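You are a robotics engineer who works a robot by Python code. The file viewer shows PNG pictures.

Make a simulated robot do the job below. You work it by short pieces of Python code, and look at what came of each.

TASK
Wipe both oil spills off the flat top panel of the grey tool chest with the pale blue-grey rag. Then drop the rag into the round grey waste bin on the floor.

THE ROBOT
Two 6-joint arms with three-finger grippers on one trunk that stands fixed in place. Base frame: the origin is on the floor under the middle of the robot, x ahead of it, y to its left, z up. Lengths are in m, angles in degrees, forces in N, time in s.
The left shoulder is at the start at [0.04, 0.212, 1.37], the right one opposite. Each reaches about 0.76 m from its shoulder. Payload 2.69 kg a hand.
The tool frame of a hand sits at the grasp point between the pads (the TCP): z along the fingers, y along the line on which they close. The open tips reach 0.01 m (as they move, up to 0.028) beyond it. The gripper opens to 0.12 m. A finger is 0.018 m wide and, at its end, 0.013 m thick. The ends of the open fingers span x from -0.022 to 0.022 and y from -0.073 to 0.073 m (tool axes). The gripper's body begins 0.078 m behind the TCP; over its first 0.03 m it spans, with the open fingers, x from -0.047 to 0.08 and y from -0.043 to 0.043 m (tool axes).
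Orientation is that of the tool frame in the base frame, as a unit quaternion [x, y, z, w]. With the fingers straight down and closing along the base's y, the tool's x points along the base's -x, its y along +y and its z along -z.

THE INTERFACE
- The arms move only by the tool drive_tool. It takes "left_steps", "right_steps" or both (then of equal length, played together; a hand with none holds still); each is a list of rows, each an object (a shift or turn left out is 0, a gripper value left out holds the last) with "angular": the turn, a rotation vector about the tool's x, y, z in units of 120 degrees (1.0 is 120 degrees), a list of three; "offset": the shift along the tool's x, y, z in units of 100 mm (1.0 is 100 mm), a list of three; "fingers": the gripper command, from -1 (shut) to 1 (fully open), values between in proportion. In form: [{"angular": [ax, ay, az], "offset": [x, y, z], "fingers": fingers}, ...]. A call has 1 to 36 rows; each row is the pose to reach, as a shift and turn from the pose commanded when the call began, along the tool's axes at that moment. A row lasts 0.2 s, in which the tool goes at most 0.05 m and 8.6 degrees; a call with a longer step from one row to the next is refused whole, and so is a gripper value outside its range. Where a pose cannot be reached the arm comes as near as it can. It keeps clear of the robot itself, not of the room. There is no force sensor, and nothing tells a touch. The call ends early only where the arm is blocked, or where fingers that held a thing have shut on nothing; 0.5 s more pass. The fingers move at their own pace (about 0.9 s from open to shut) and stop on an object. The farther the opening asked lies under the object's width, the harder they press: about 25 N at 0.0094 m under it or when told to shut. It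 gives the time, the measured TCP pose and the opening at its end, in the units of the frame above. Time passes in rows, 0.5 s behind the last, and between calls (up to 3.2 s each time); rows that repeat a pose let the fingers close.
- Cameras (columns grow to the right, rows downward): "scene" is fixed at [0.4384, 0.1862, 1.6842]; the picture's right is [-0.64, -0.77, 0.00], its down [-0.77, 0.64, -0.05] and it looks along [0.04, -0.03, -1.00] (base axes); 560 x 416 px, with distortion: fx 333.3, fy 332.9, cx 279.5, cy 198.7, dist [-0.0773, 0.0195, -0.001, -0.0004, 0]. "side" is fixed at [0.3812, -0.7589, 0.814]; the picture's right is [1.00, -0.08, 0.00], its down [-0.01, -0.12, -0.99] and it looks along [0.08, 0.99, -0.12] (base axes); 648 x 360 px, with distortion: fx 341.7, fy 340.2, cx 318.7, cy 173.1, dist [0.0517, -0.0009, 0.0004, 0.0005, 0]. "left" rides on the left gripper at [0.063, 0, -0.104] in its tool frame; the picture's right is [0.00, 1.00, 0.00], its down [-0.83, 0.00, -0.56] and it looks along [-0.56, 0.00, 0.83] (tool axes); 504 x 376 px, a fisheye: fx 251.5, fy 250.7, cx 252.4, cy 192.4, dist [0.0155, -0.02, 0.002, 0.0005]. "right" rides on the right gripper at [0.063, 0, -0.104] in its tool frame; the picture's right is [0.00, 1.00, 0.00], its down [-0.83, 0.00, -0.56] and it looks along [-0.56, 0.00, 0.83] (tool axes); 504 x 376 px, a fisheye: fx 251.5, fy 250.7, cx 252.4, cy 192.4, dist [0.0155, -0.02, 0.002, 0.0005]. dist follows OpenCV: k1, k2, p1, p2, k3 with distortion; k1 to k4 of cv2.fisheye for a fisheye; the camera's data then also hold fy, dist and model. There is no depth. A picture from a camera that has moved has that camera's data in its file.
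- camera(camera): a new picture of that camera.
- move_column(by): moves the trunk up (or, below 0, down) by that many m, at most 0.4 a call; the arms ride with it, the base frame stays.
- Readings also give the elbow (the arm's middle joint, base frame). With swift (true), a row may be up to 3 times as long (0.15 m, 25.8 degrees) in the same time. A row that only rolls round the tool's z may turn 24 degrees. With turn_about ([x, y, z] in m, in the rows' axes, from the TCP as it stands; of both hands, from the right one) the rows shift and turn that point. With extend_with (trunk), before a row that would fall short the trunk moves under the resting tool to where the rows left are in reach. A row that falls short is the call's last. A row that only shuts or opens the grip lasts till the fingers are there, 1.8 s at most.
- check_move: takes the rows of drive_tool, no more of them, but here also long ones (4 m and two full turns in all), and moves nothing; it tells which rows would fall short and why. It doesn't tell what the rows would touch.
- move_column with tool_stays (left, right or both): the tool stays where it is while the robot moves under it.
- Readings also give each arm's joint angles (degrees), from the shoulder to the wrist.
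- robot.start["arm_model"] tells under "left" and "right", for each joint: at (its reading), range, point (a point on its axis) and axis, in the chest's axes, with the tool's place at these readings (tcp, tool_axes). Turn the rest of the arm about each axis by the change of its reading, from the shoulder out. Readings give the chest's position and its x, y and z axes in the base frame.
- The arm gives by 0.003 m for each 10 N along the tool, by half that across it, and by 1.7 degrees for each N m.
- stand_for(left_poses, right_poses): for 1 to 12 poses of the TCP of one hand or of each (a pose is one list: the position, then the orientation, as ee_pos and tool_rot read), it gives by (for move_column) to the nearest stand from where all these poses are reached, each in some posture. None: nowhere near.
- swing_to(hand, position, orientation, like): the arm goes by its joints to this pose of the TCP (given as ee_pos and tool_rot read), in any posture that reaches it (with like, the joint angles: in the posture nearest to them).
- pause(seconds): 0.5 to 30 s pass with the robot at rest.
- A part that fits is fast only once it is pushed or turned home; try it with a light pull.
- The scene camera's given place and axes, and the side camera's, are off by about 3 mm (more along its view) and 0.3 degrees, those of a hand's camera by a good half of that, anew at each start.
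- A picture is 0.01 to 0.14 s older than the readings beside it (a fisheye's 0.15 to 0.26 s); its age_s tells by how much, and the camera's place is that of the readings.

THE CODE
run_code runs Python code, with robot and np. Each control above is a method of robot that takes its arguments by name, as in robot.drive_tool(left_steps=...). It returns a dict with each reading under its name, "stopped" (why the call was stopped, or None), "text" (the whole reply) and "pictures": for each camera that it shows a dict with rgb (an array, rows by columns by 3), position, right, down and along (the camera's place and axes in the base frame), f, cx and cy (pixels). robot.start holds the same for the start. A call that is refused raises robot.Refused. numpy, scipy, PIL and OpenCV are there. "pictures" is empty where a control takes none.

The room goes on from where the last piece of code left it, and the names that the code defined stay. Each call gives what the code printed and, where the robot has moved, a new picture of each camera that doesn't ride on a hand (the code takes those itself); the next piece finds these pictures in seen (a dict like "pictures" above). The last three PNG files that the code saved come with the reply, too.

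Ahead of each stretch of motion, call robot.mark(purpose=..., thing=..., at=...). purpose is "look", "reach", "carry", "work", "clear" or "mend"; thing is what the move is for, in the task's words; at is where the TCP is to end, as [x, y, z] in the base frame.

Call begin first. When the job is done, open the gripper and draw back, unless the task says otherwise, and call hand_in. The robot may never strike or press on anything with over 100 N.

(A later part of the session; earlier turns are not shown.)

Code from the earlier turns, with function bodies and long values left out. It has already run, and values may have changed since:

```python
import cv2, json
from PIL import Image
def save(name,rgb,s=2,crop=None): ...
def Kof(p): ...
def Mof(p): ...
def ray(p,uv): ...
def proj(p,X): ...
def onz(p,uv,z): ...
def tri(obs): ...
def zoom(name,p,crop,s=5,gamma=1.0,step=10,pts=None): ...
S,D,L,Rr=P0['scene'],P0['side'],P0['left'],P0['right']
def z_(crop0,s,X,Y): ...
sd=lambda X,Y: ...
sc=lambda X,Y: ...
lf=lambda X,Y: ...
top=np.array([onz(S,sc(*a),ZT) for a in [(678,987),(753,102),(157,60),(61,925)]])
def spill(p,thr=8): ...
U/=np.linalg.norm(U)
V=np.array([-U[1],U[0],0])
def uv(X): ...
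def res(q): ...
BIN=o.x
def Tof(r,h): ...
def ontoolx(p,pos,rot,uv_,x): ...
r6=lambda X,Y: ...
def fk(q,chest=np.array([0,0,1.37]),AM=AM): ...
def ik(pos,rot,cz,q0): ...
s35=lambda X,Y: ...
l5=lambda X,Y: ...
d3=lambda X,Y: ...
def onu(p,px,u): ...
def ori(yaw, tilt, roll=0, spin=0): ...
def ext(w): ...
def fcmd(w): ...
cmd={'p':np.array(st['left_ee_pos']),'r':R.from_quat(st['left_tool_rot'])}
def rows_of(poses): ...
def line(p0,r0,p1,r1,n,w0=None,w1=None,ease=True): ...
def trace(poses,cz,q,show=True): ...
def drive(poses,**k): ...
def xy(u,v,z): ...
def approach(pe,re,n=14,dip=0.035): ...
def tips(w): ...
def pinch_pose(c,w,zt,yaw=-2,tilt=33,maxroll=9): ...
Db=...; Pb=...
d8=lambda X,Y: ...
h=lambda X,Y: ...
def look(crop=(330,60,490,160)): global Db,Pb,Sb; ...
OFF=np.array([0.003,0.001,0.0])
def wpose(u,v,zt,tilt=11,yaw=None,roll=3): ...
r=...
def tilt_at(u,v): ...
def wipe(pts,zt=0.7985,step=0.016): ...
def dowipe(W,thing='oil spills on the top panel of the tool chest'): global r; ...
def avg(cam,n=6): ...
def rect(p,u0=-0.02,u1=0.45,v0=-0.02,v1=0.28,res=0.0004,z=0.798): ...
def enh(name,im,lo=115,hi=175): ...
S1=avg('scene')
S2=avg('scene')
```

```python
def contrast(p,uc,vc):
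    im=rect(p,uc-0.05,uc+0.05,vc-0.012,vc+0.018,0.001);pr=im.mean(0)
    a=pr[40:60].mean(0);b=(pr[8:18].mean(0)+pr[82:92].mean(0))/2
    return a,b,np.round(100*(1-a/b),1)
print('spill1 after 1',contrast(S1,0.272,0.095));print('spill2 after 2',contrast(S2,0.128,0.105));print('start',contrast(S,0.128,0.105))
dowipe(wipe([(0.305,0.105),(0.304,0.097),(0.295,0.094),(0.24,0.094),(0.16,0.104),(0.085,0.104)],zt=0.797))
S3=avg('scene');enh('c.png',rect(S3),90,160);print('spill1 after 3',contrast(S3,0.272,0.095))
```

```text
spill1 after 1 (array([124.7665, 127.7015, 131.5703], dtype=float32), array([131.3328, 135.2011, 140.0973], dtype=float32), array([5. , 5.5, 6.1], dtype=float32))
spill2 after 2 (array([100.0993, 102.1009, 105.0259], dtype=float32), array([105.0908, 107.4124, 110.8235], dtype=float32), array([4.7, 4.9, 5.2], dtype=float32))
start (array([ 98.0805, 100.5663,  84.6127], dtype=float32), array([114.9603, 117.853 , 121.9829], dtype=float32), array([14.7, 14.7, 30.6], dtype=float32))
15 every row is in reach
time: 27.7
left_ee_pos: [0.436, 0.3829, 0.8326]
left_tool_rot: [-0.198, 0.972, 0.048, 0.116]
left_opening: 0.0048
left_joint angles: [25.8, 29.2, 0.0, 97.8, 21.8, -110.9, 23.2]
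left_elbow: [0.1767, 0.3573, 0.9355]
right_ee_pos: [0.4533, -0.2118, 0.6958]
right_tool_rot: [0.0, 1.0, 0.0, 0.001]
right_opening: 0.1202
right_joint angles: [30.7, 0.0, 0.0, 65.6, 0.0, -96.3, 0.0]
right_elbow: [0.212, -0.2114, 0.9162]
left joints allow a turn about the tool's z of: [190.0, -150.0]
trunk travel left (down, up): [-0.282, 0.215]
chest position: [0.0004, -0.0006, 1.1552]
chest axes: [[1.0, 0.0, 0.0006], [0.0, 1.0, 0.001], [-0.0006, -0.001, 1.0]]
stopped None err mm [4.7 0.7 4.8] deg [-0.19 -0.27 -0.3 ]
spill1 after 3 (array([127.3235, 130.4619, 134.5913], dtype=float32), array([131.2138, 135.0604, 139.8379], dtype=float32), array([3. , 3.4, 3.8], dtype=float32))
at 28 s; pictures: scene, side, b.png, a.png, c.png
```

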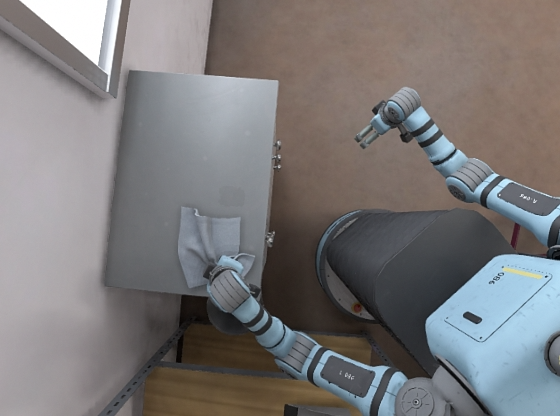

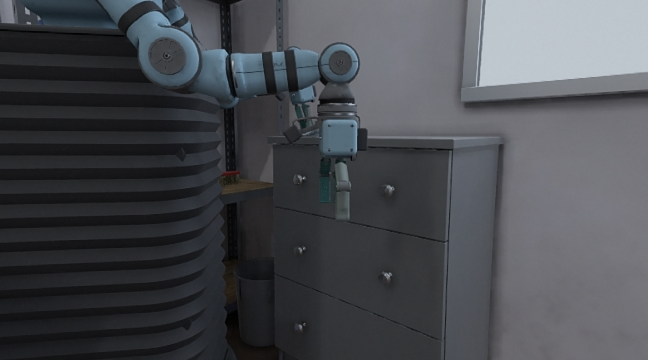

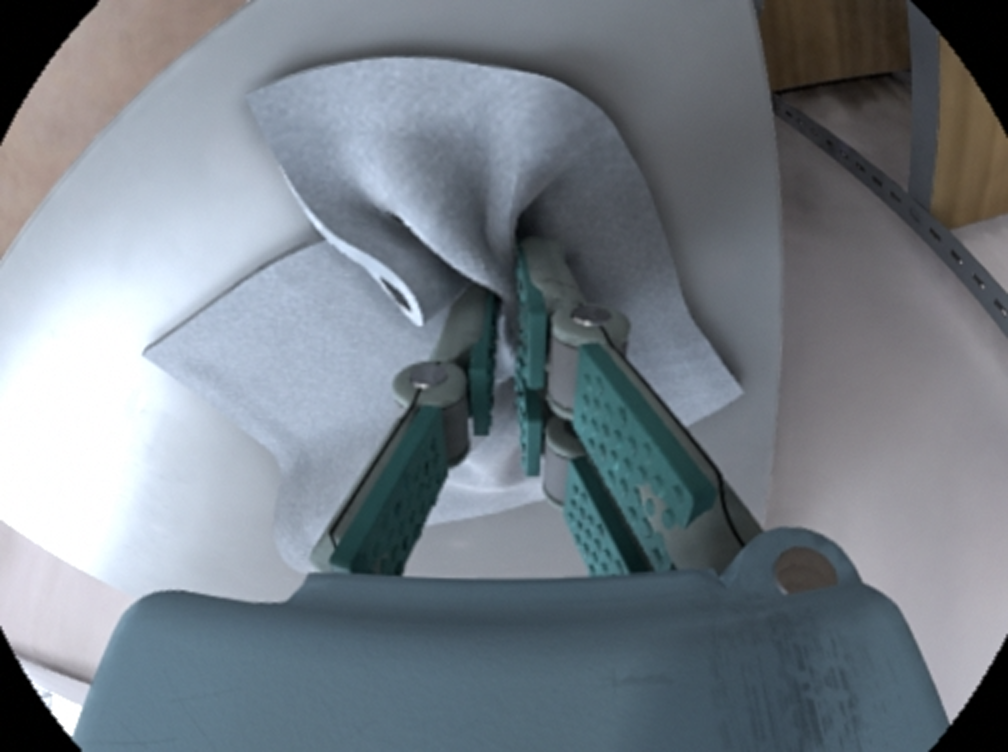

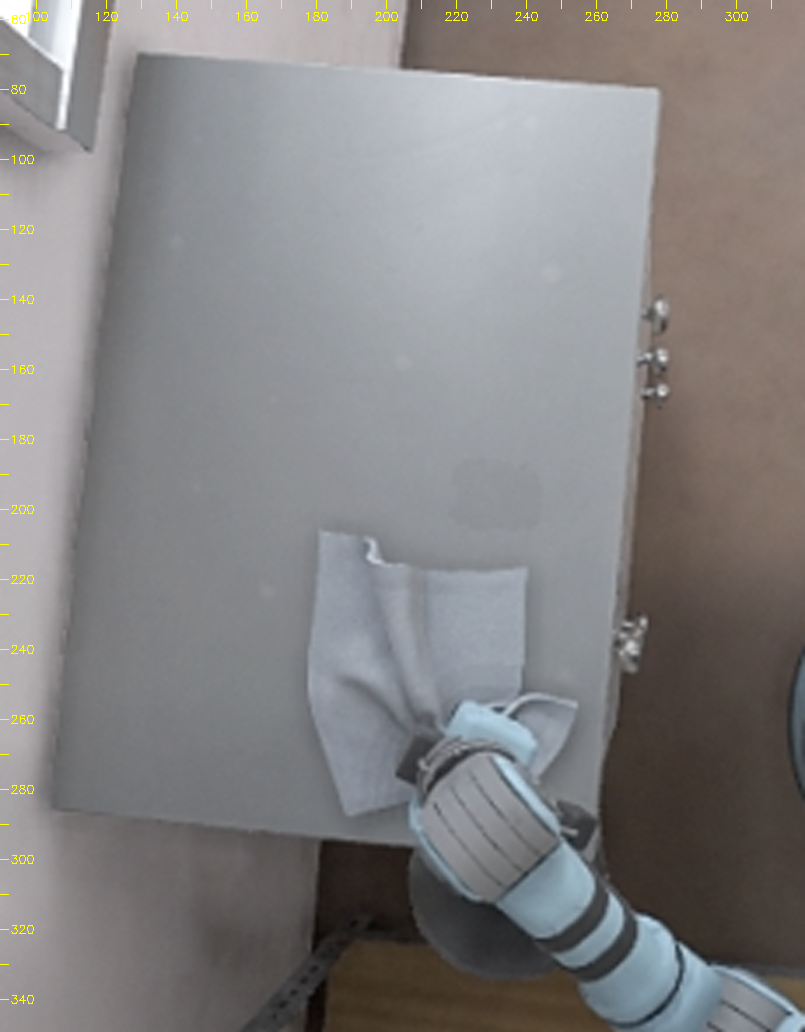

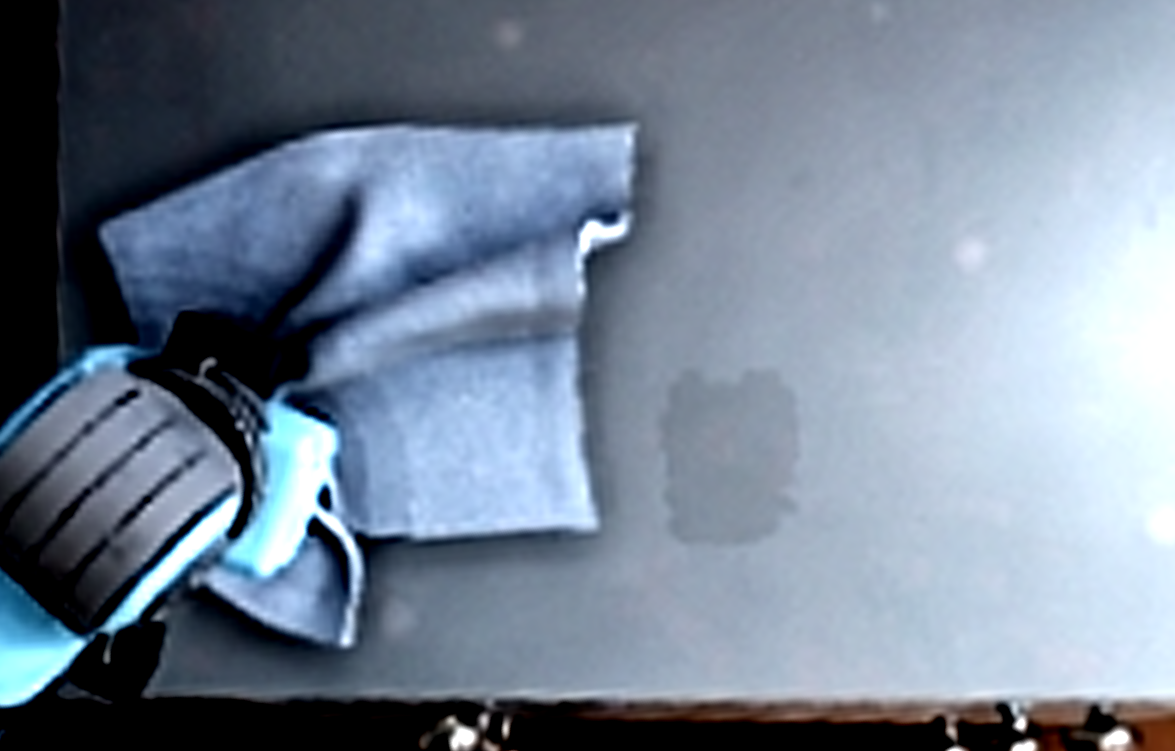

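```python
r=robot.pause(seconds=3)
S4=avg('scene');print(r['time'],'spill1 after wait',contrast(S4,0.272,0.095))
qn=np.array(r['left_joint angles'])
for cz in (1.156,1.06,0.98):
  for z in (1.0,0.9,0.8,0.7,0.62,0.55,0.5):
    for tilt in (0,12,25):
        o=ori(50,tilt);pos=np.array([BIN[0],BIN[1],z])-o.apply([0,0,0.027])*[1,1,0]
        qq,e=ik(pos,o,cz,[10,50,0,90,50,-90,30]);pts=fk(qq,np.array([0,0,cz]))[2]
        if e<0.01: print(cz,z,tilt,np.round(qq),'elbow',np.round(uv(pts[3]),3),round(pts[3][2],3),'wrist',np.round(uv(pts[5]),3),round(pts[5][2],3))
```

```text
30.8 spill1 after wait (array([128.5121, 131.6653, 136.0758], dtype=float32), array([131.3635, 135.064 , 139.8961], dtype=float32), array([2.2, 2.5, 2.7], dtype=float32))
1.156 0.8 0 [-20.  82.   0.  81.  85. -69.  40.] elbow [-0.27  -0.082] 1.108 wrist [-0.163  0.115] 1.02
1.156 0.7 0 [ -1.  57.   0.  63.  60. -75.  27.] elbow [-0.229 -0.104] 0.995 wrist [-0.163  0.115] 0.92
1.156 0.7 12 [-18.  62.   0.  81.  56. -59.  46.] elbow [-0.269 -0.124] 1.017 wrist [-0.159  0.064] 0.916
1.156 0.7 25 [-31.  63.   0.  93.  35. -48.  69.] elbow [-0.29  -0.141] 1.028 wrist [-0.155  0.011] 0.9
1.156 0.62 0 [ 16.  44.   0.  32.  48. -64.   9.] elbow [-0.159 -0.092] 0.961 wrist [-0.163  0.115] 0.84
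1.156 0.62 12 [ -5.  46.   0.  60.  46. -54.  30.] elbow [-0.216 -0.139] 0.952 wrist [-0.159  0.064] 0.836
1.156 0.62 25 [-16.  45.   0.  72.  29. -43.  49.] elbow [-0.243 -0.172] 0.948 wrist [-0.155  0.011] 0.82
1.156 0.55 25 [ -1.  34.   0.  43.  30. -28.  30.] elbow [-0.176 -0.164] 0.914 wrist [-0.155  0.011] 0.75
1.06 1.0 0 [  12.  107.    0.   77.  104. -106.   38.] elbow [-0.265 -0.091] 1.15 wrist [-0.163  0.115] 1.22
1.06 0.7 0 [-18.  80.   0.  80.  83. -71.  40.] elbow [-0.27  -0.084] 1.003 wrist [-0.163  0.115] 0.92
1.06 0.62 0 [ -3.  60.   0.  67.  63. -76.  30.] elbow [-0.238 -0.102] 0.911 wrist [-0.163  0.115] 0.84
1.06 0.62 12 [-22.  67.   0.  84.  59. -58.  49.] elbow [-0.276 -0.117] 0.942 wrist [-0.159  0.064] 0.836
1.06 0.62 25 [-35.  69.   0.  96.  36. -47.  75.] elbow [-0.294 -0.128] 0.958 wrist [-0.155  0.011] 0.82
1.06 0.55 0 [  8.  48.   0.  46.  52. -69.  17.] elbow [-0.188 -0.102] 0.87 wrist [-0.163  0.115] 0.77
1.06 0.55 12 [ -9.  51.   0.  68.  48. -57.  35.] elbow [-0.236 -0.137] 0.872 wrist [-0.159  0.064] 0.766
1.06 0.55 25 [-21.  50.   0.  80.  30. -46.  55.] elbow [-0.261 -0.166] 0.872 wrist [-0.155  0.011] 0.75
1.06 0.5 12 [ -0.  43.   0.  50.  45. -51.  24.] elbow [-0.195 -0.136] 0.844 wrist [-0.159  0.064] 0.716
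1.06 0.5 25 [-12.  41.   0.  64.  28. -39.  44.] elbow [-0.224 -0.174] 0.837 wrist [-0.155  0.011] 0.7
0.98 1.0 0 [  -0.  124.    0.   62.  121. -105.   26.] elbow [-0.226 -0.104] 1.144 wrist [-0.163  0.115] 1.22
0.98 1.0 12 [  19.  116.    0.   82.  105. -104.   40.] elbow [-0.272 -0.122] 1.113 wrist [-0.159  0.064] 1.216
0.98 0.9 0 [  18.  100.    0.   80.   97. -109.   40.] elbow [-0.27  -0.084] 1.038 wrist [-0.163  0.115] 1.12
0.98 0.62 0 [-18.  80.   0.  80.  83. -71.  40.] elbow [-0.27  -0.084] 0.923 wrist [-0.163  0.115] 0.84
0.98 0.55 0 [ -4.  62.   0.  69.  65. -76.  31.] elbow [-0.244 -0.101] 0.839 wrist [-0.163  0.115] 0.77
0.98 0.55 12 [-24.  70.   0.  86.  61. -57.  51.] elbow [-0.28  -0.112] 0.876 wrist [-0.159  0.064] 0.766
0.98 0.55 25 [-39.  74.   0.  98.  37. -45.  80.] elbow [-0.294 -0.117] 0.898 wrist [-0.155  0.011] 0.75
0.98 0.5 0 [  3.  53.   0.  57.  56. -73.  23.] elbow [-0.212 -0.105] 0.804 wrist [-0.163  0.115] 0.72
0.98 0.5 12 [-14.  57.   0.  76.  52. -59.  41.] elbow [-0.256 -0.132] 0.817 wrist [-0.159  0.064] 0.716
0.98 0.5 25 [-26.  56.   0.  88.  33. -48.  62.] elbow [-0.279 -0.155] 0.822 wrist [-0.155  0.011] 0.7
at 31 s; pictures: scene, side
```

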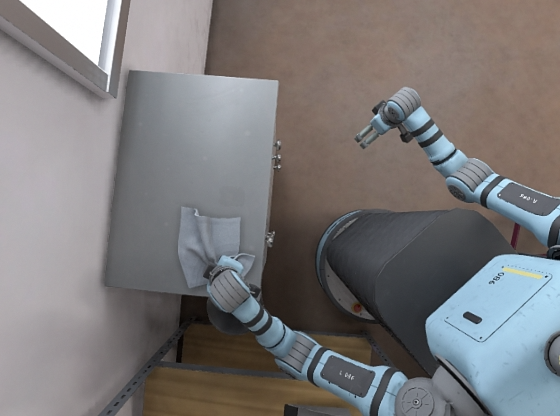

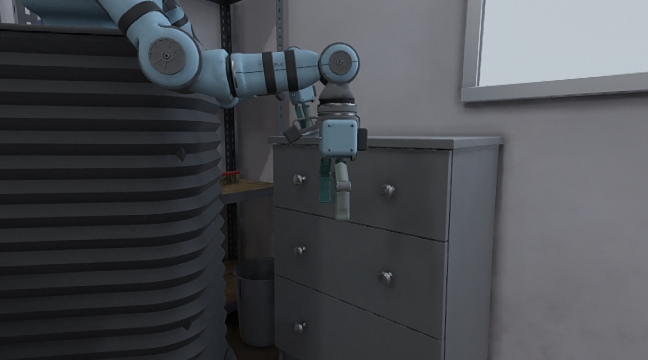

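```python
from scipy.interpolate import PchipInterpolator
def curve(keys,step=0.03):
    K=np.array(keys,float);s=np.r_[0,np.cumsum(np.linalg.norm(np.diff(K[:,:3],axis=0),axis=1))]
    f=PchipInterpolator(s,K);n=int(np.ceil(s[-1]/step));o=[]
    for i in range(1,n+1):
        t=i/n;t=0.6*t+0.4*(3*t*t-2*t**3);k=f(t*s[-1]);o.append((xy(*k[:3])-OFF,ori(*k[3:6]),0.0))
    return o
u0,v0=uv(cmd['p']+OFF);print(u0,v0,cmd['p'])
B=curve([(u0,v0,cmd['p'][2],23.5,14,3),(0.04,0.135,0.862,30,13,1),(-0.04,0.175,0.862,39,7,0),(-0.10,0.185,0.82,44,2,0),(-0.125,0.17,0.74,45,0,0),(-0.147,0.14,0.67,45,0,0),(-0.16,0.11,0.62,45,0,0)],0.028)
trace(B,1.156,qn)
print(robot.check_move(left_steps=rows_of(B))['text'])
```

```text
0.08573072156857893 0.10203816292186085 [0.4313 0.3822 0.8278]
[0.43  0.397 0.841] [  26.   33.    0.   98.   26. -111.   26.] 0.0 elbow [-0.092 -0.092] 0.945 wrist [0.063 0.056] 1.055
[0.427 0.414 0.854] [  27.   37.    0.   97.   30. -112.   28.] 0.0 elbow [-0.105 -0.081] 0.958 wrist [0.048 0.068] 1.068
[0.423 0.435 0.862] [  27.   41.    0.   95.   34. -110.   30.] 0.0 elbow [-0.12  -0.072] 0.971 wrist [0.031 0.082] 1.077
[0.416 0.46  0.862] [  27.   45.    0.   92.   38. -108.   31.] 0.0 elbow [-0.136 -0.066] 0.983 wrist [0.011 0.099] 1.078
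[0.408 0.489 0.862] [  27.   49.    0.   86.   41. -106.   30.] 0.0 elbow [-0.148 -0.06 ] 0.997 wrist [-0.013  0.121] 1.079
[0.396 0.517 0.862] [  29.   52.    0.   79.   44. -105.   28.] 0.0 elbow [-0.158 -0.055] 1.01 wrist [-0.038  0.142] 1.08
[0.381 0.541 0.856] [  28.   54.    0.   73.   46. -103.   26.] 0.0 elbow [-0.168 -0.053] 1.019 wrist [-0.064  0.157] 1.075
[0.364 0.563 0.834] [  27.   55.    0.   66.   47. -100.   23.] 0.0 elbow [-0.173 -0.054] 1.021 wrist [-0.091  0.17 ] 1.054
[0.353 0.575 0.81 ] [ 27.  55.   0.  60.  47. -96.  19.] 0.0 elbow [-0.172 -0.055] 1.018 wrist [-0.107  0.176] 1.03
[0.343 0.578 0.78 ] [ 25.  54.   0.  55.  47. -92.  17.] 0.0 elbow [-0.171 -0.06 ] 1.01 wrist [-0.116  0.175] 1.0
[0.332 0.578 0.748] [ 23.  52.   0.  51.  47. -87.  15.] 0.0 elbow [-0.169 -0.065] 1.001 wrist [-0.124  0.169] 0.969
[0.32  0.578 0.721] [ 21.  51.   0.  48.  47. -82.  14.] 0.0 elbow [-0.17  -0.071] 0.992 wrist [-0.132  0.161] 0.941
[0.307 0.576 0.696] [ 18.  50.   0.  46.  48. -78.  12.] 0.0 elbow [-0.172 -0.079] 0.984 wrist [-0.141  0.15 ] 0.916
[0.294 0.573 0.673] [ 15.  48.   0.  45.  49. -74.  11.] 0.0 elbow [-0.173 -0.086] 0.976 wrist [-0.148  0.139] 0.893
[0.282 0.569 0.652] [ 14.  47.   0.  43.  49. -71.  10.] 0.0 elbow [-0.173 -0.092] 0.969 wrist [-0.153  0.128] 0.873
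[0.271 0.565 0.635] [ 12.  46.   0.  41.  49. -68.   9.] 0.0 elbow [-0.173 -0.098] 0.962 wrist [-0.158  0.117] 0.855
[0.262 0.56  0.62 ] [ 11.  45.   0.  39.  49. -65.   8.] 0.0 elbow [-0.172 -0.103] 0.957 wrist [-0.161  0.107] 0.84
every row is in reach
at 31 s; pictures: scene, side
```

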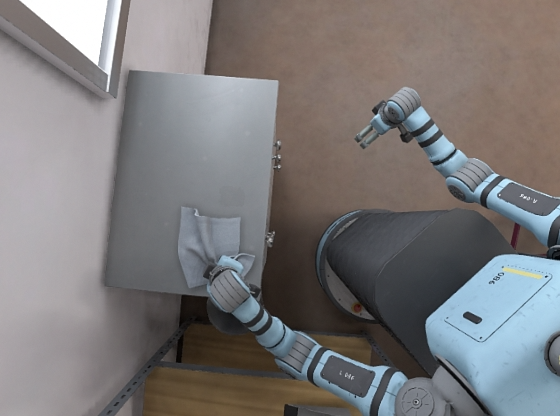

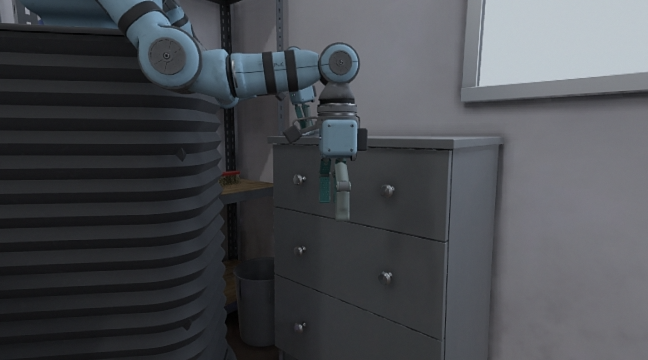

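```python
B=curve([(u0,v0,cmd['p'][2],23.5,14,3),(0.04,0.13,0.865,30,13,1),(-0.045,0.165,0.872,39,7,0),(-0.112,0.172,0.83,44,2,0),(-0.14,0.158,0.75,45,0,0),(-0.155,0.13,0.67,45,0,0),(-0.162,0.105,0.62,45,0,0)],0.027)
trace(B[::2],1.156,qn)
ck=robot.check_move(left_steps=rows_of(B))['text'];print(ck)
if 'every row' in ck:
    robot.mark(purpose='carry',thing='pale blue-grey rag to the round grey waste bin',at=(B[-1][0]-[0,0,0.14]).tolist())
    r=drive(B);look((190,100,400,360))
    zoom('a.png',Db,(170,100,380,360),4,0.6)
    S5=avg('scene');enh('c.png',rect(S5),90,160);print(contrast(S5,0.272,0.095),contrast(S5,0.128,0.105))
```

```text
[0.429 0.395 0.841] [  25.   33.    0.   99.   26. -112.   26.] 0.0 elbow [-0.092 -0.092] 0.945 wrist [0.063 0.054] 1.055
[0.42  0.43  0.864] [  27.   41.    0.   97.   34. -111.   31.] 0.0 elbow [-0.121 -0.073] 0.97 wrist [0.033 0.076] 1.079
[0.403 0.479 0.87 ] [  26.   50.    0.   90.   43. -108.   33.] 0.0 elbow [-0.154 -0.062] 0.998 wrist [-0.01   0.109] 1.087
[0.375 0.529 0.87 ] [  25.   57.    0.   81.   51. -105.   31.] 0.0 elbow [-0.182 -0.056] 1.024 wrist [-0.061  0.141] 1.089
[0.341 0.569 0.833] [ 20.  60.   0.  69.  55. -97.  25.] 0.0 elbow [-0.2   -0.062] 1.03 wrist [-0.111  0.161] 1.053
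[0.319 0.58  0.778] [ 16.  58.   0.  61.  54. -90.  21.] 0.0 elbow [-0.2  -0.07] 1.015 wrist [-0.134  0.16 ] 0.999
[0.3   0.579 0.722] [ 12.  54.   0.  55.  53. -81.  17.] 0.0 elbow [-0.196 -0.082] 0.995 wrist [-0.147  0.147] 0.943
[0.281 0.572 0.674] [ 10.  50.   0.  50.  52. -74.  14.] 0.0 elbow [-0.191 -0.095] 0.976 wrist [-0.156  0.129] 0.894
[0.264 0.563 0.635] [  9.  47.   0.  45.  51. -68.  11.] 0.0 elbow [-0.184 -0.104] 0.961 wrist [-0.161  0.11 ] 0.855
every row is in reach
time: 34.8
left_ee_pos: [0.2586, 0.5574, 0.6184]
left_tool_rot: [-0.383, 0.924, 0.002, 0.002]
left_opening: 0.0048
left_joint angles: [8.5, 45.0, 0.0, 42.5, 50.1, -65.2, 10.1]
left_elbow: [0.0969, 0.4188, 0.9563]
right_ee_pos: [0.4532, -0.2117, 0.6968]
right_tool_rot: [0.0, 1.0, -0.001, 0.001]
right_opening: 0.1202
right_joint angles: [30.7, 0.0, 0.0, 65.7, 0.0, -96.3, 0.0]
right_elbow: [0.212, -0.2114, 0.9162]
left joints allow a turn about the tool's z of: [180.0, -160.0]
trunk travel left (down, up): [-0.282, 0.215]
chest position: [0.0005, 0.0003, 1.1554]
chest axes: [[1.0, 0.0, -0.0002], [0.0, 1.0, -0.0003], [0.0002, 0.0003, 1.0]]
stopped None err mm [ 1.8 -0.7 -1.6] deg [ 0.3  -0.12  0.03]
(array([130.5539, 133.4526, 138.0745], dtype=float32), array([131.9742, 135.5304, 140.145 ], dtype=float32), array([1.1, 1.5, 1.5], dtype=float32)) (array([115.6489, 118.248 , 121.9528], dtype=float32), array([117.2038, 119.7946, 123.7525], dtype=float32), array([1.3, 1.3, 1.5], dtype=float32))
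at 37 s; pictures: scene, side, b.png, a.png, c.png
```

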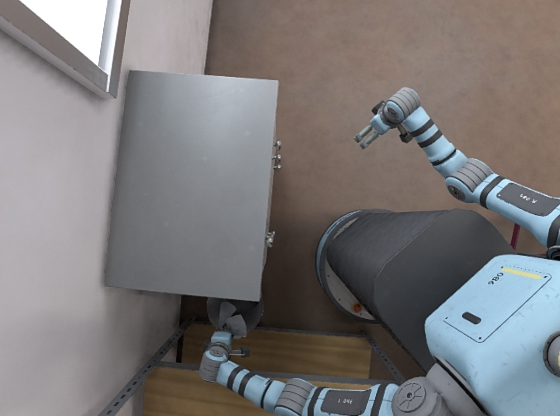

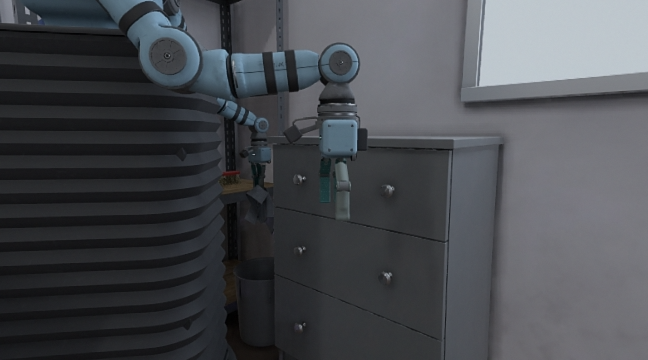

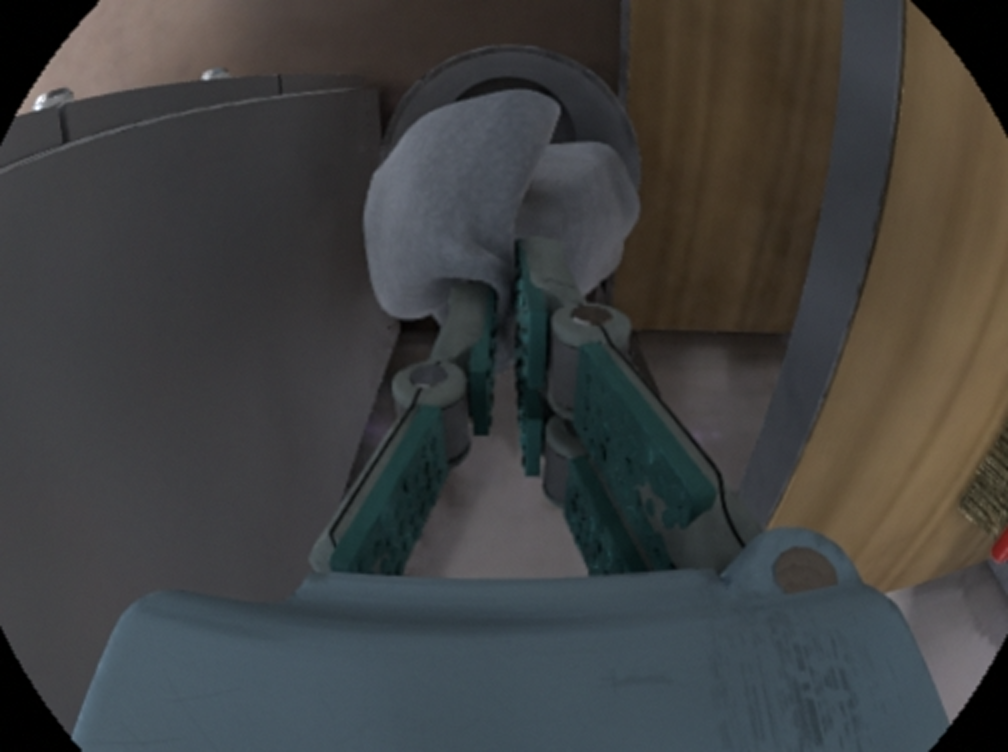

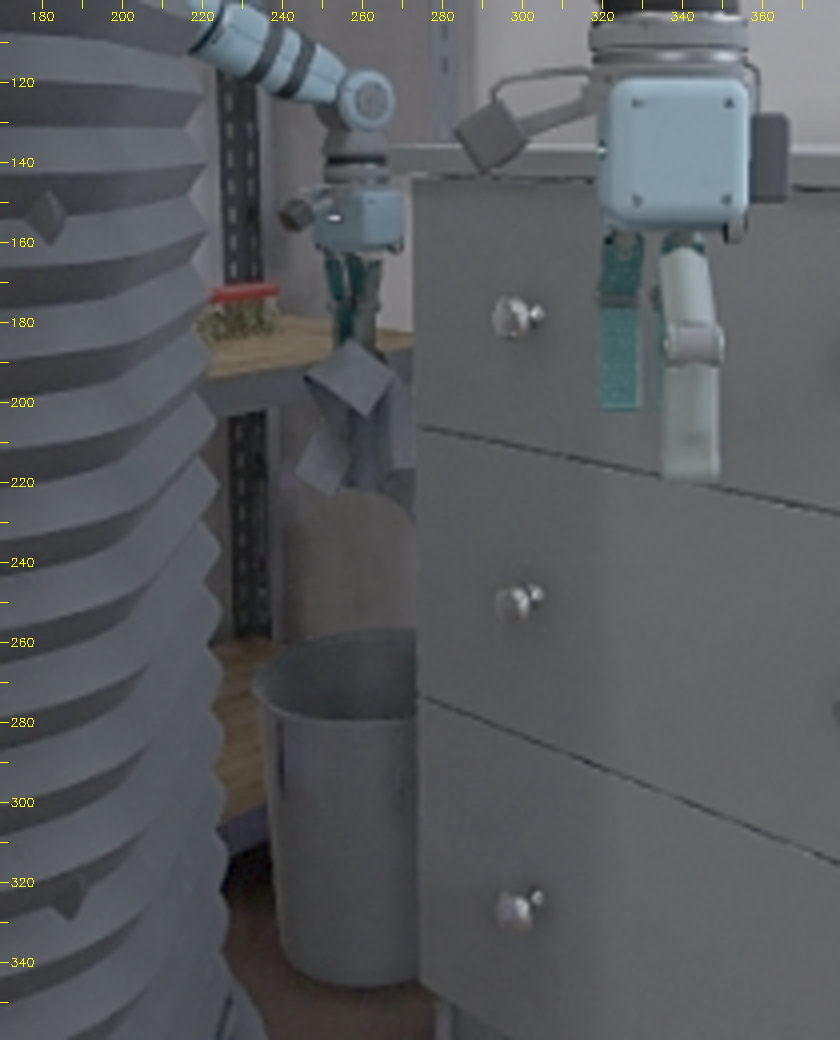

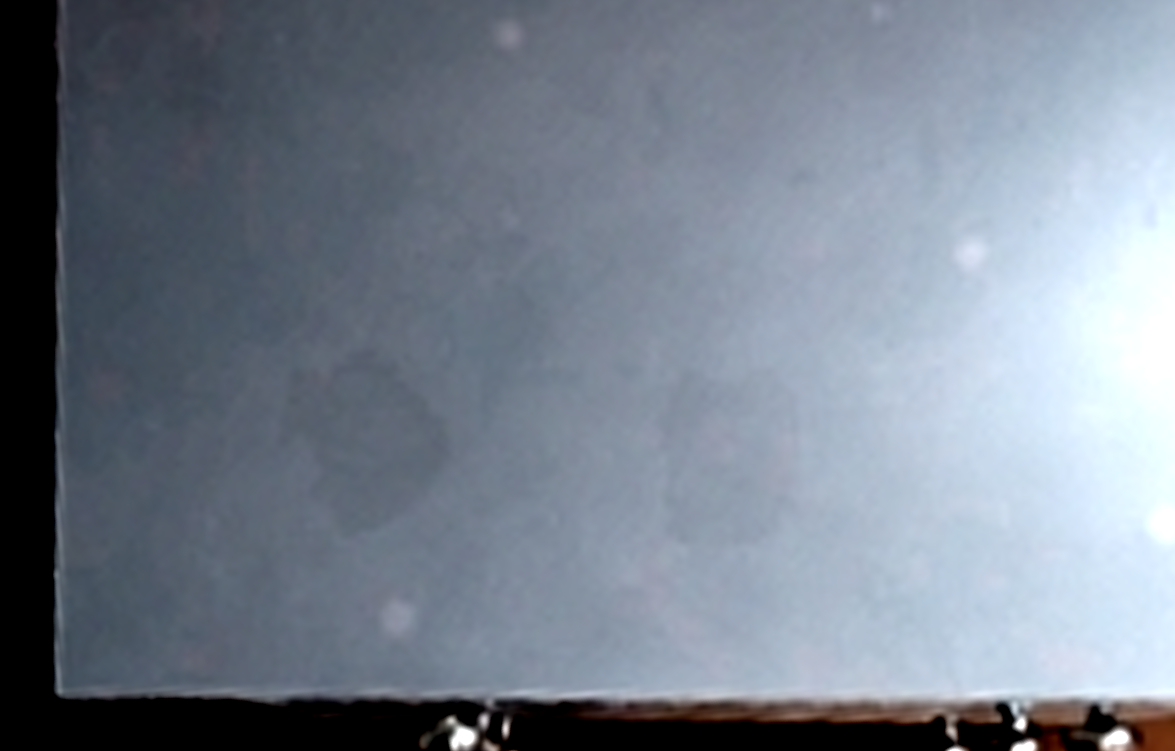

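```python
t=np.linspace(0,2*np.pi,40);ring=lambda z:np.stack([BIN[0]+BIN[3]*np.cos(t),BIN[1]+BIN[3]*np.sin(t),z+0*t],1)
S5b=dict(S5);S5b['rgb']=S5['rgbf'].astype(np.uint8)
zoom('a.png',S5b,(185,280,285,370),10,0.55,pts=ring(0.45))
zoom('b.png',Pb,(160,0,350,200),5,0.6,pts=ring(BIN[2]))
```

```text
at 37 s; pictures: a.png, b.png
```

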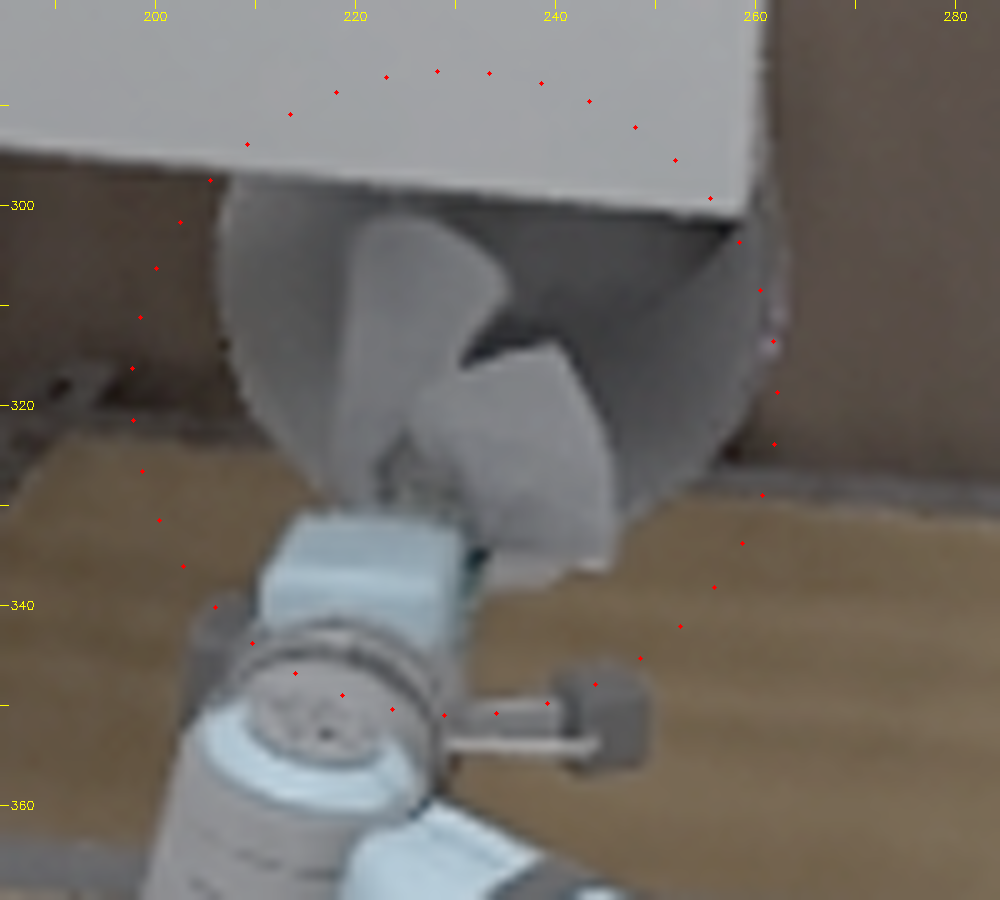

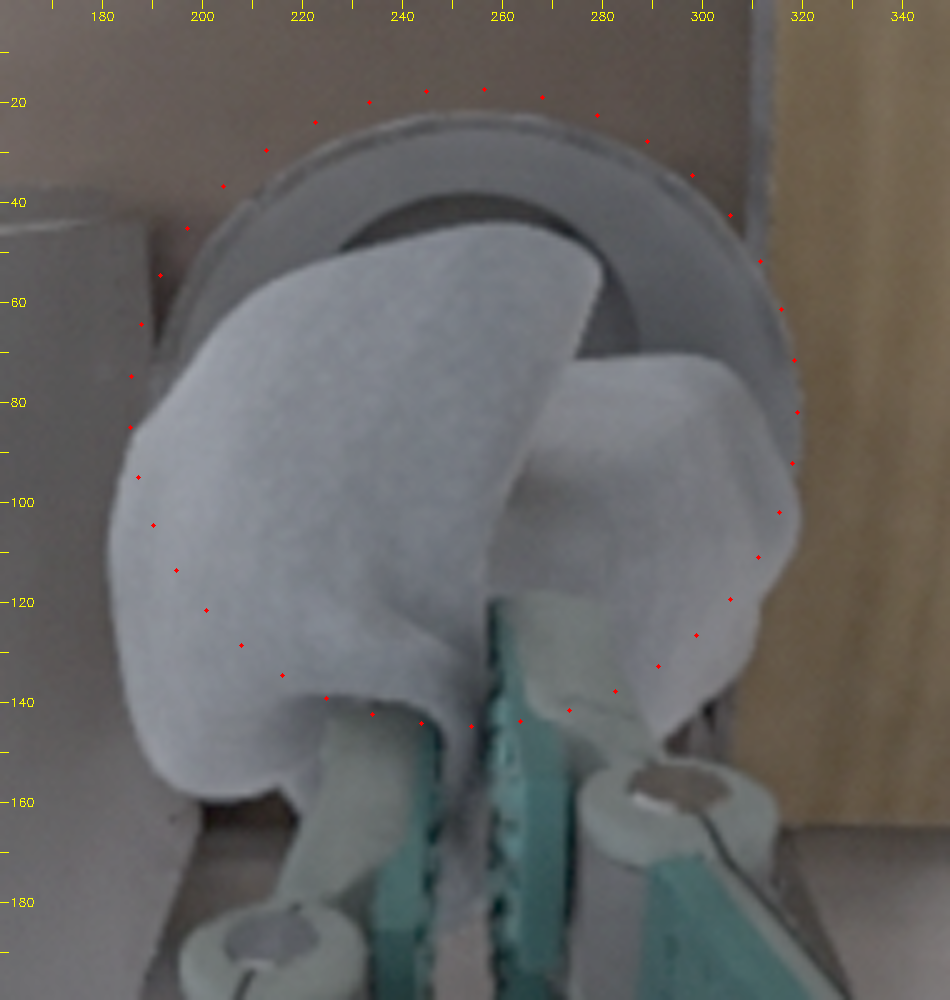

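```python
r=robot.move_column(by=-0.15);print(r['text'],r['stopped'])
cmd['p']=cmd['p']+[0,0,-0.15]
Dc=robot.camera(camera='side')['pictures']['side'];zoom('a.png',Dc,(170,100,380,360),4,0.6)
if r['stopped'] is None:
    robot.mark(purpose='clear',thing='pale blue-grey rag in the round grey waste bin',at=(cmd['p']+[0,0,0.2]).tolist())
    r=drive([(cmd['p'],cmd['r'],0.12)])
    Pb=robot.camera(camera='left')['pictures']['left'];zoom('b.png',Pb,(0,0,504,376),2,0.6)
```

```text
time: 42.8
left_ee_pos: [0.2584, 0.5583, 0.4711]
left_tool_rot: [-0.383, 0.924, 0.002, 0.002]
left_opening: 0.0048
left_joint angles: [8.2, 45.2, 0.0, 43.2, 50.2, -65.5, 10.5]
left_elbow: [0.0948, 0.4193, 0.807]
right_ee_pos: [0.4536, -0.2106, 0.546]
right_tool_rot: [0.0, 1.0, -0.001, 0.001]
right_opening: 0.1202
right_joint angles: [30.8, 0.0, 0.0, 65.7, -0.1, -96.4, 0.0]
right_elbow: [0.2132, -0.2111, 0.7674]
trunk travel left (down, up): [-0.132, 0.365]
chest position: [-0.0001, 0.0001, 1.0061]
chest axes: [[1.0, 0.0, 0.0], [0.0, 1.0, -0.0001], [0.0, 0.0001, 1.0]] None
time: 44.0
left_ee_pos: [0.259, 0.5572, 0.4696]
left_tool_rot: [-0.382, 0.924, 0.0, 0.001]
left_opening: 0.1197
left_joint angles: [8.8, 45.0, 0.0, 42.2, 50.1, -65.6, 9.8]
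left_elbow: [0.0985, 0.418, 0.8063]
right_ee_pos: [0.4535, -0.2106, 0.5456]
right_tool_rot: [0.0, 1.0, -0.001, 0.001]
right_opening: 0.1202
right_joint angles: [30.7, 0.0, 0.0, 65.6, -0.1, -96.3, 0.0]
right_elbow: [0.2132, -0.2111, 0.7674]
left joints allow a turn about the tool's z of: [180.0, -160.0]
trunk travel left (down, up): [-0.132, 0.365]
chest position: [-0.0001, 0.0002, 1.0061]
chest axes: [[1.0, 0.0, -0.0001], [0.0, 1.0, -0.0002], [0.0001, 0.0002, 1.0]]
stopped None err mm [ 2.2 -0.9 -0.4] deg [ 0.04 -0.11 -0.08]
at 44 s; pictures: scene, side, a.png, b.png
```

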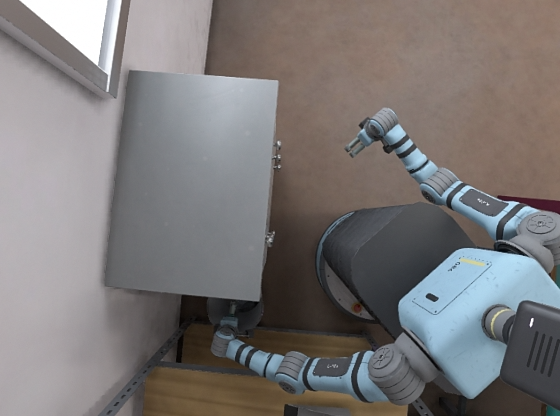

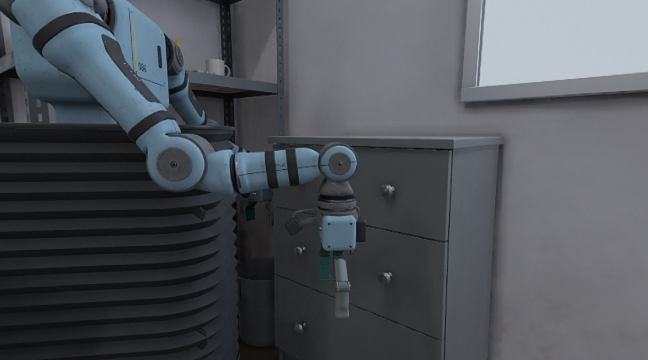

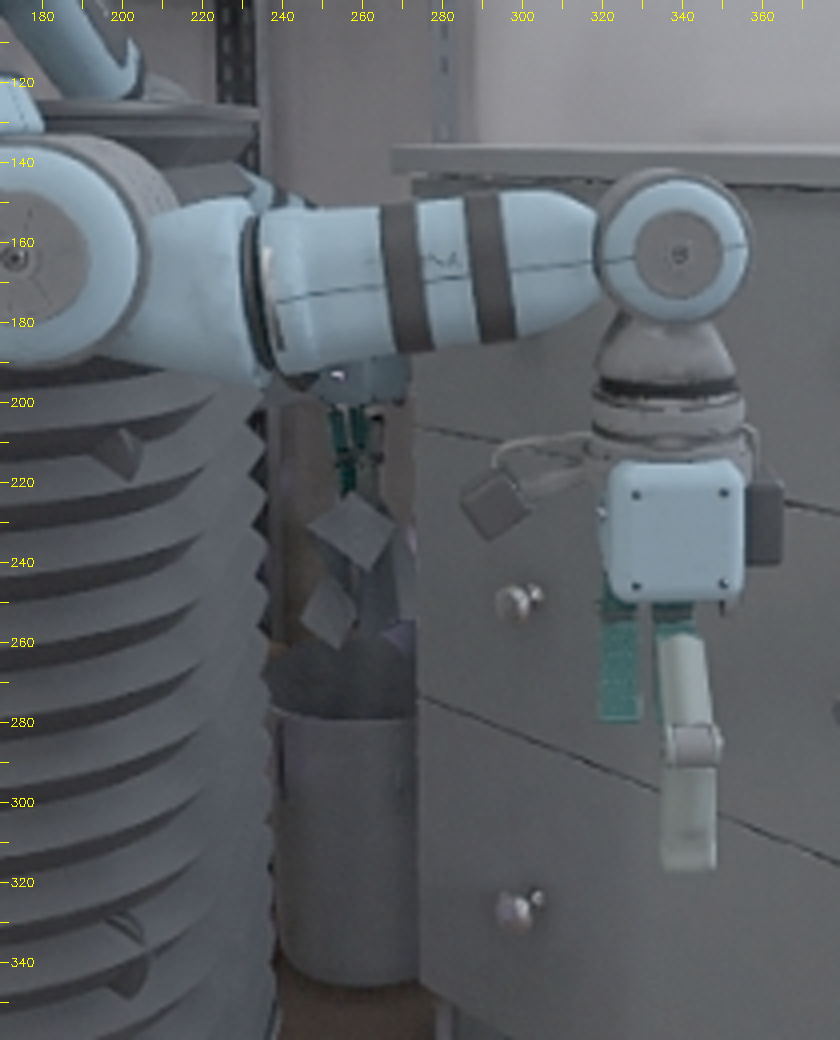

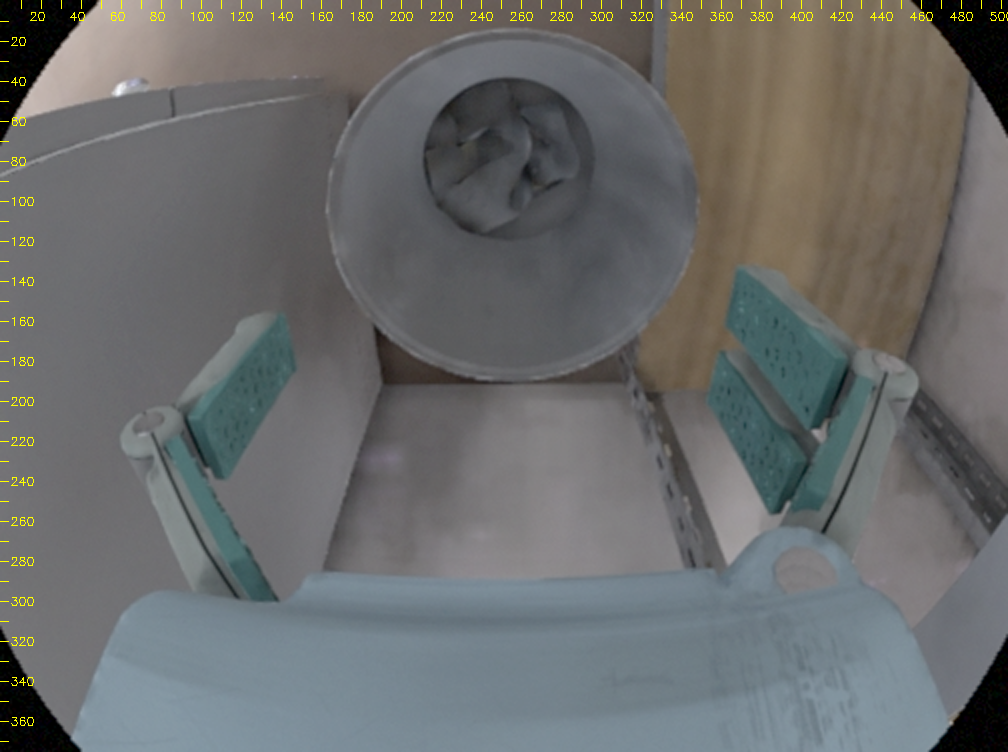

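```python
r=robot.move_column(by=0.2);print(r['text'],r['stopped'])
S6=avg('scene');enh('c.png',rect(S6,-0.02,0.62,-0.02,0.44,0.0006),90,190);print(contrast(S6,0.272,0.095),contrast(S6,0.128,0.105))
Pb=robot.camera(camera='left')['pictures']['left'];zoom('b.png',Pb,(0,0,504,376),2,0.6)
```

```text
time: 47.1
left_ee_pos: [0.2599, 0.5585, 0.6686]
left_tool_rot: [-0.382, 0.924, 0.0, 0.0]
left_opening: 0.1197
left_joint angles: [9.1, 44.9, 0.0, 41.8, 50.1, -65.5, 9.6]
left_elbow: [0.0995, 0.4208, 1.0044]
right_ee_pos: [0.455, -0.2109, 0.7448]
right_tool_rot: [0.0, 1.0, -0.001, 0.001]
right_opening: 0.1202
right_joint angles: [30.8, 0.0, 0.0, 65.2, 0.0, -96.0, 0.0]
right_elbow: [0.2108, -0.2092, 0.9698]
trunk travel left (down, up): [-0.332, 0.165]
chest position: [0.0005, -0.0012, 1.2054]
chest axes: [[1.0, 0.0, -0.0003], [0.0, 1.0, -0.0002], [0.0003, 0.0002, 1.0]] None
(array([131.2104, 134.224 , 139.1806], dtype=float32), array([131.1299, 134.9577, 139.6607], dtype=float32), array([-0.1,  0.5,  0.3], dtype=float32)) (array([116.089 , 118.9351, 122.5637], dtype=float32), array([116.7936, 119.4856, 123.5536], dtype=float32), array([0.6, 0.5, 0.8], dtype=float32))
at 47 s; pictures: scene, side, c.png, b.png
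```

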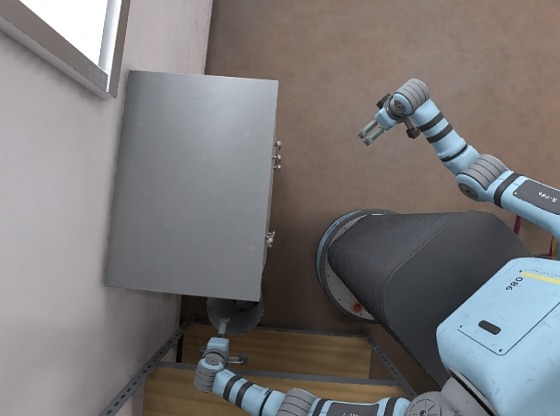

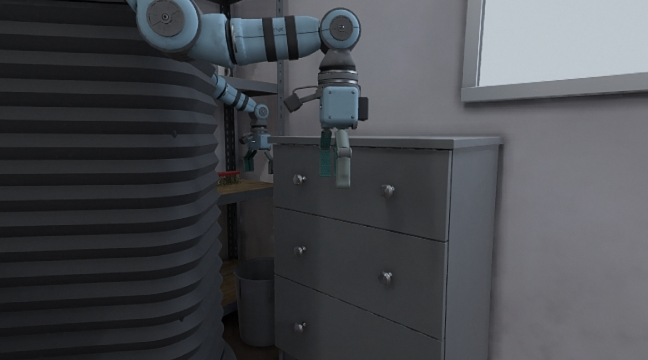

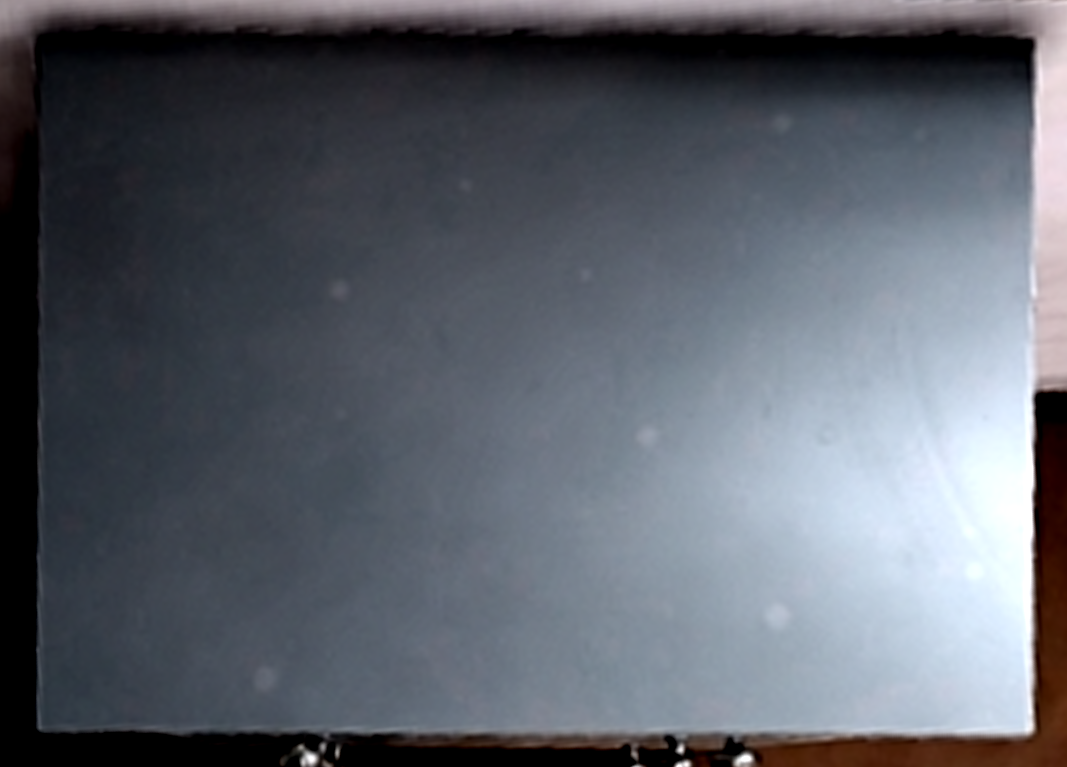

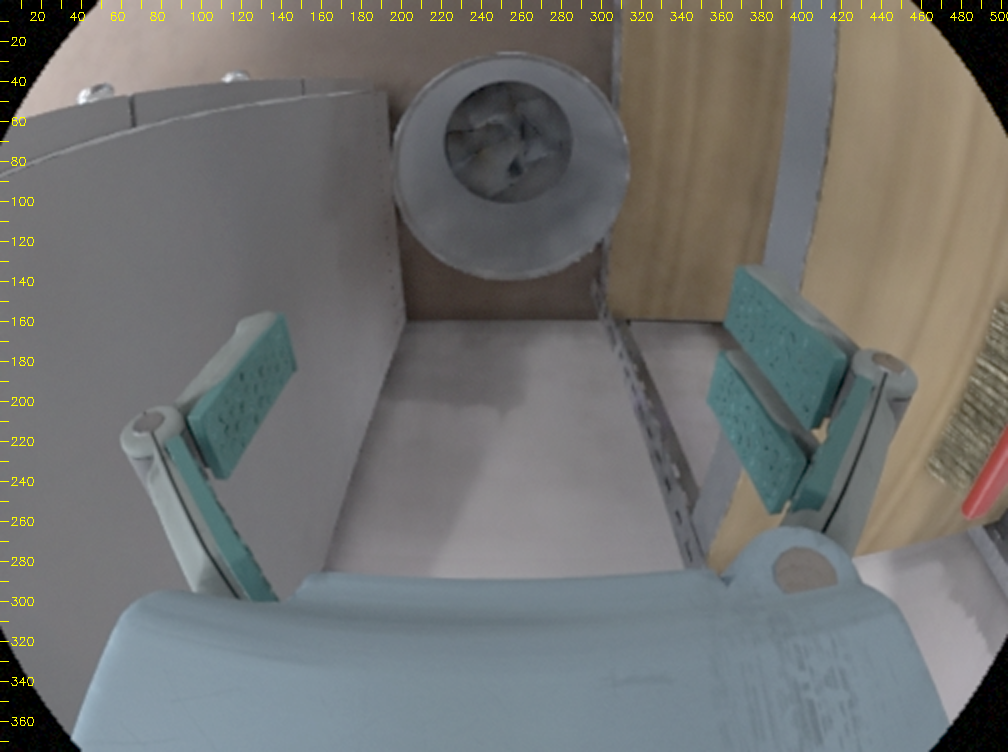

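Request:
hand_in()

```text
Handed in.
```

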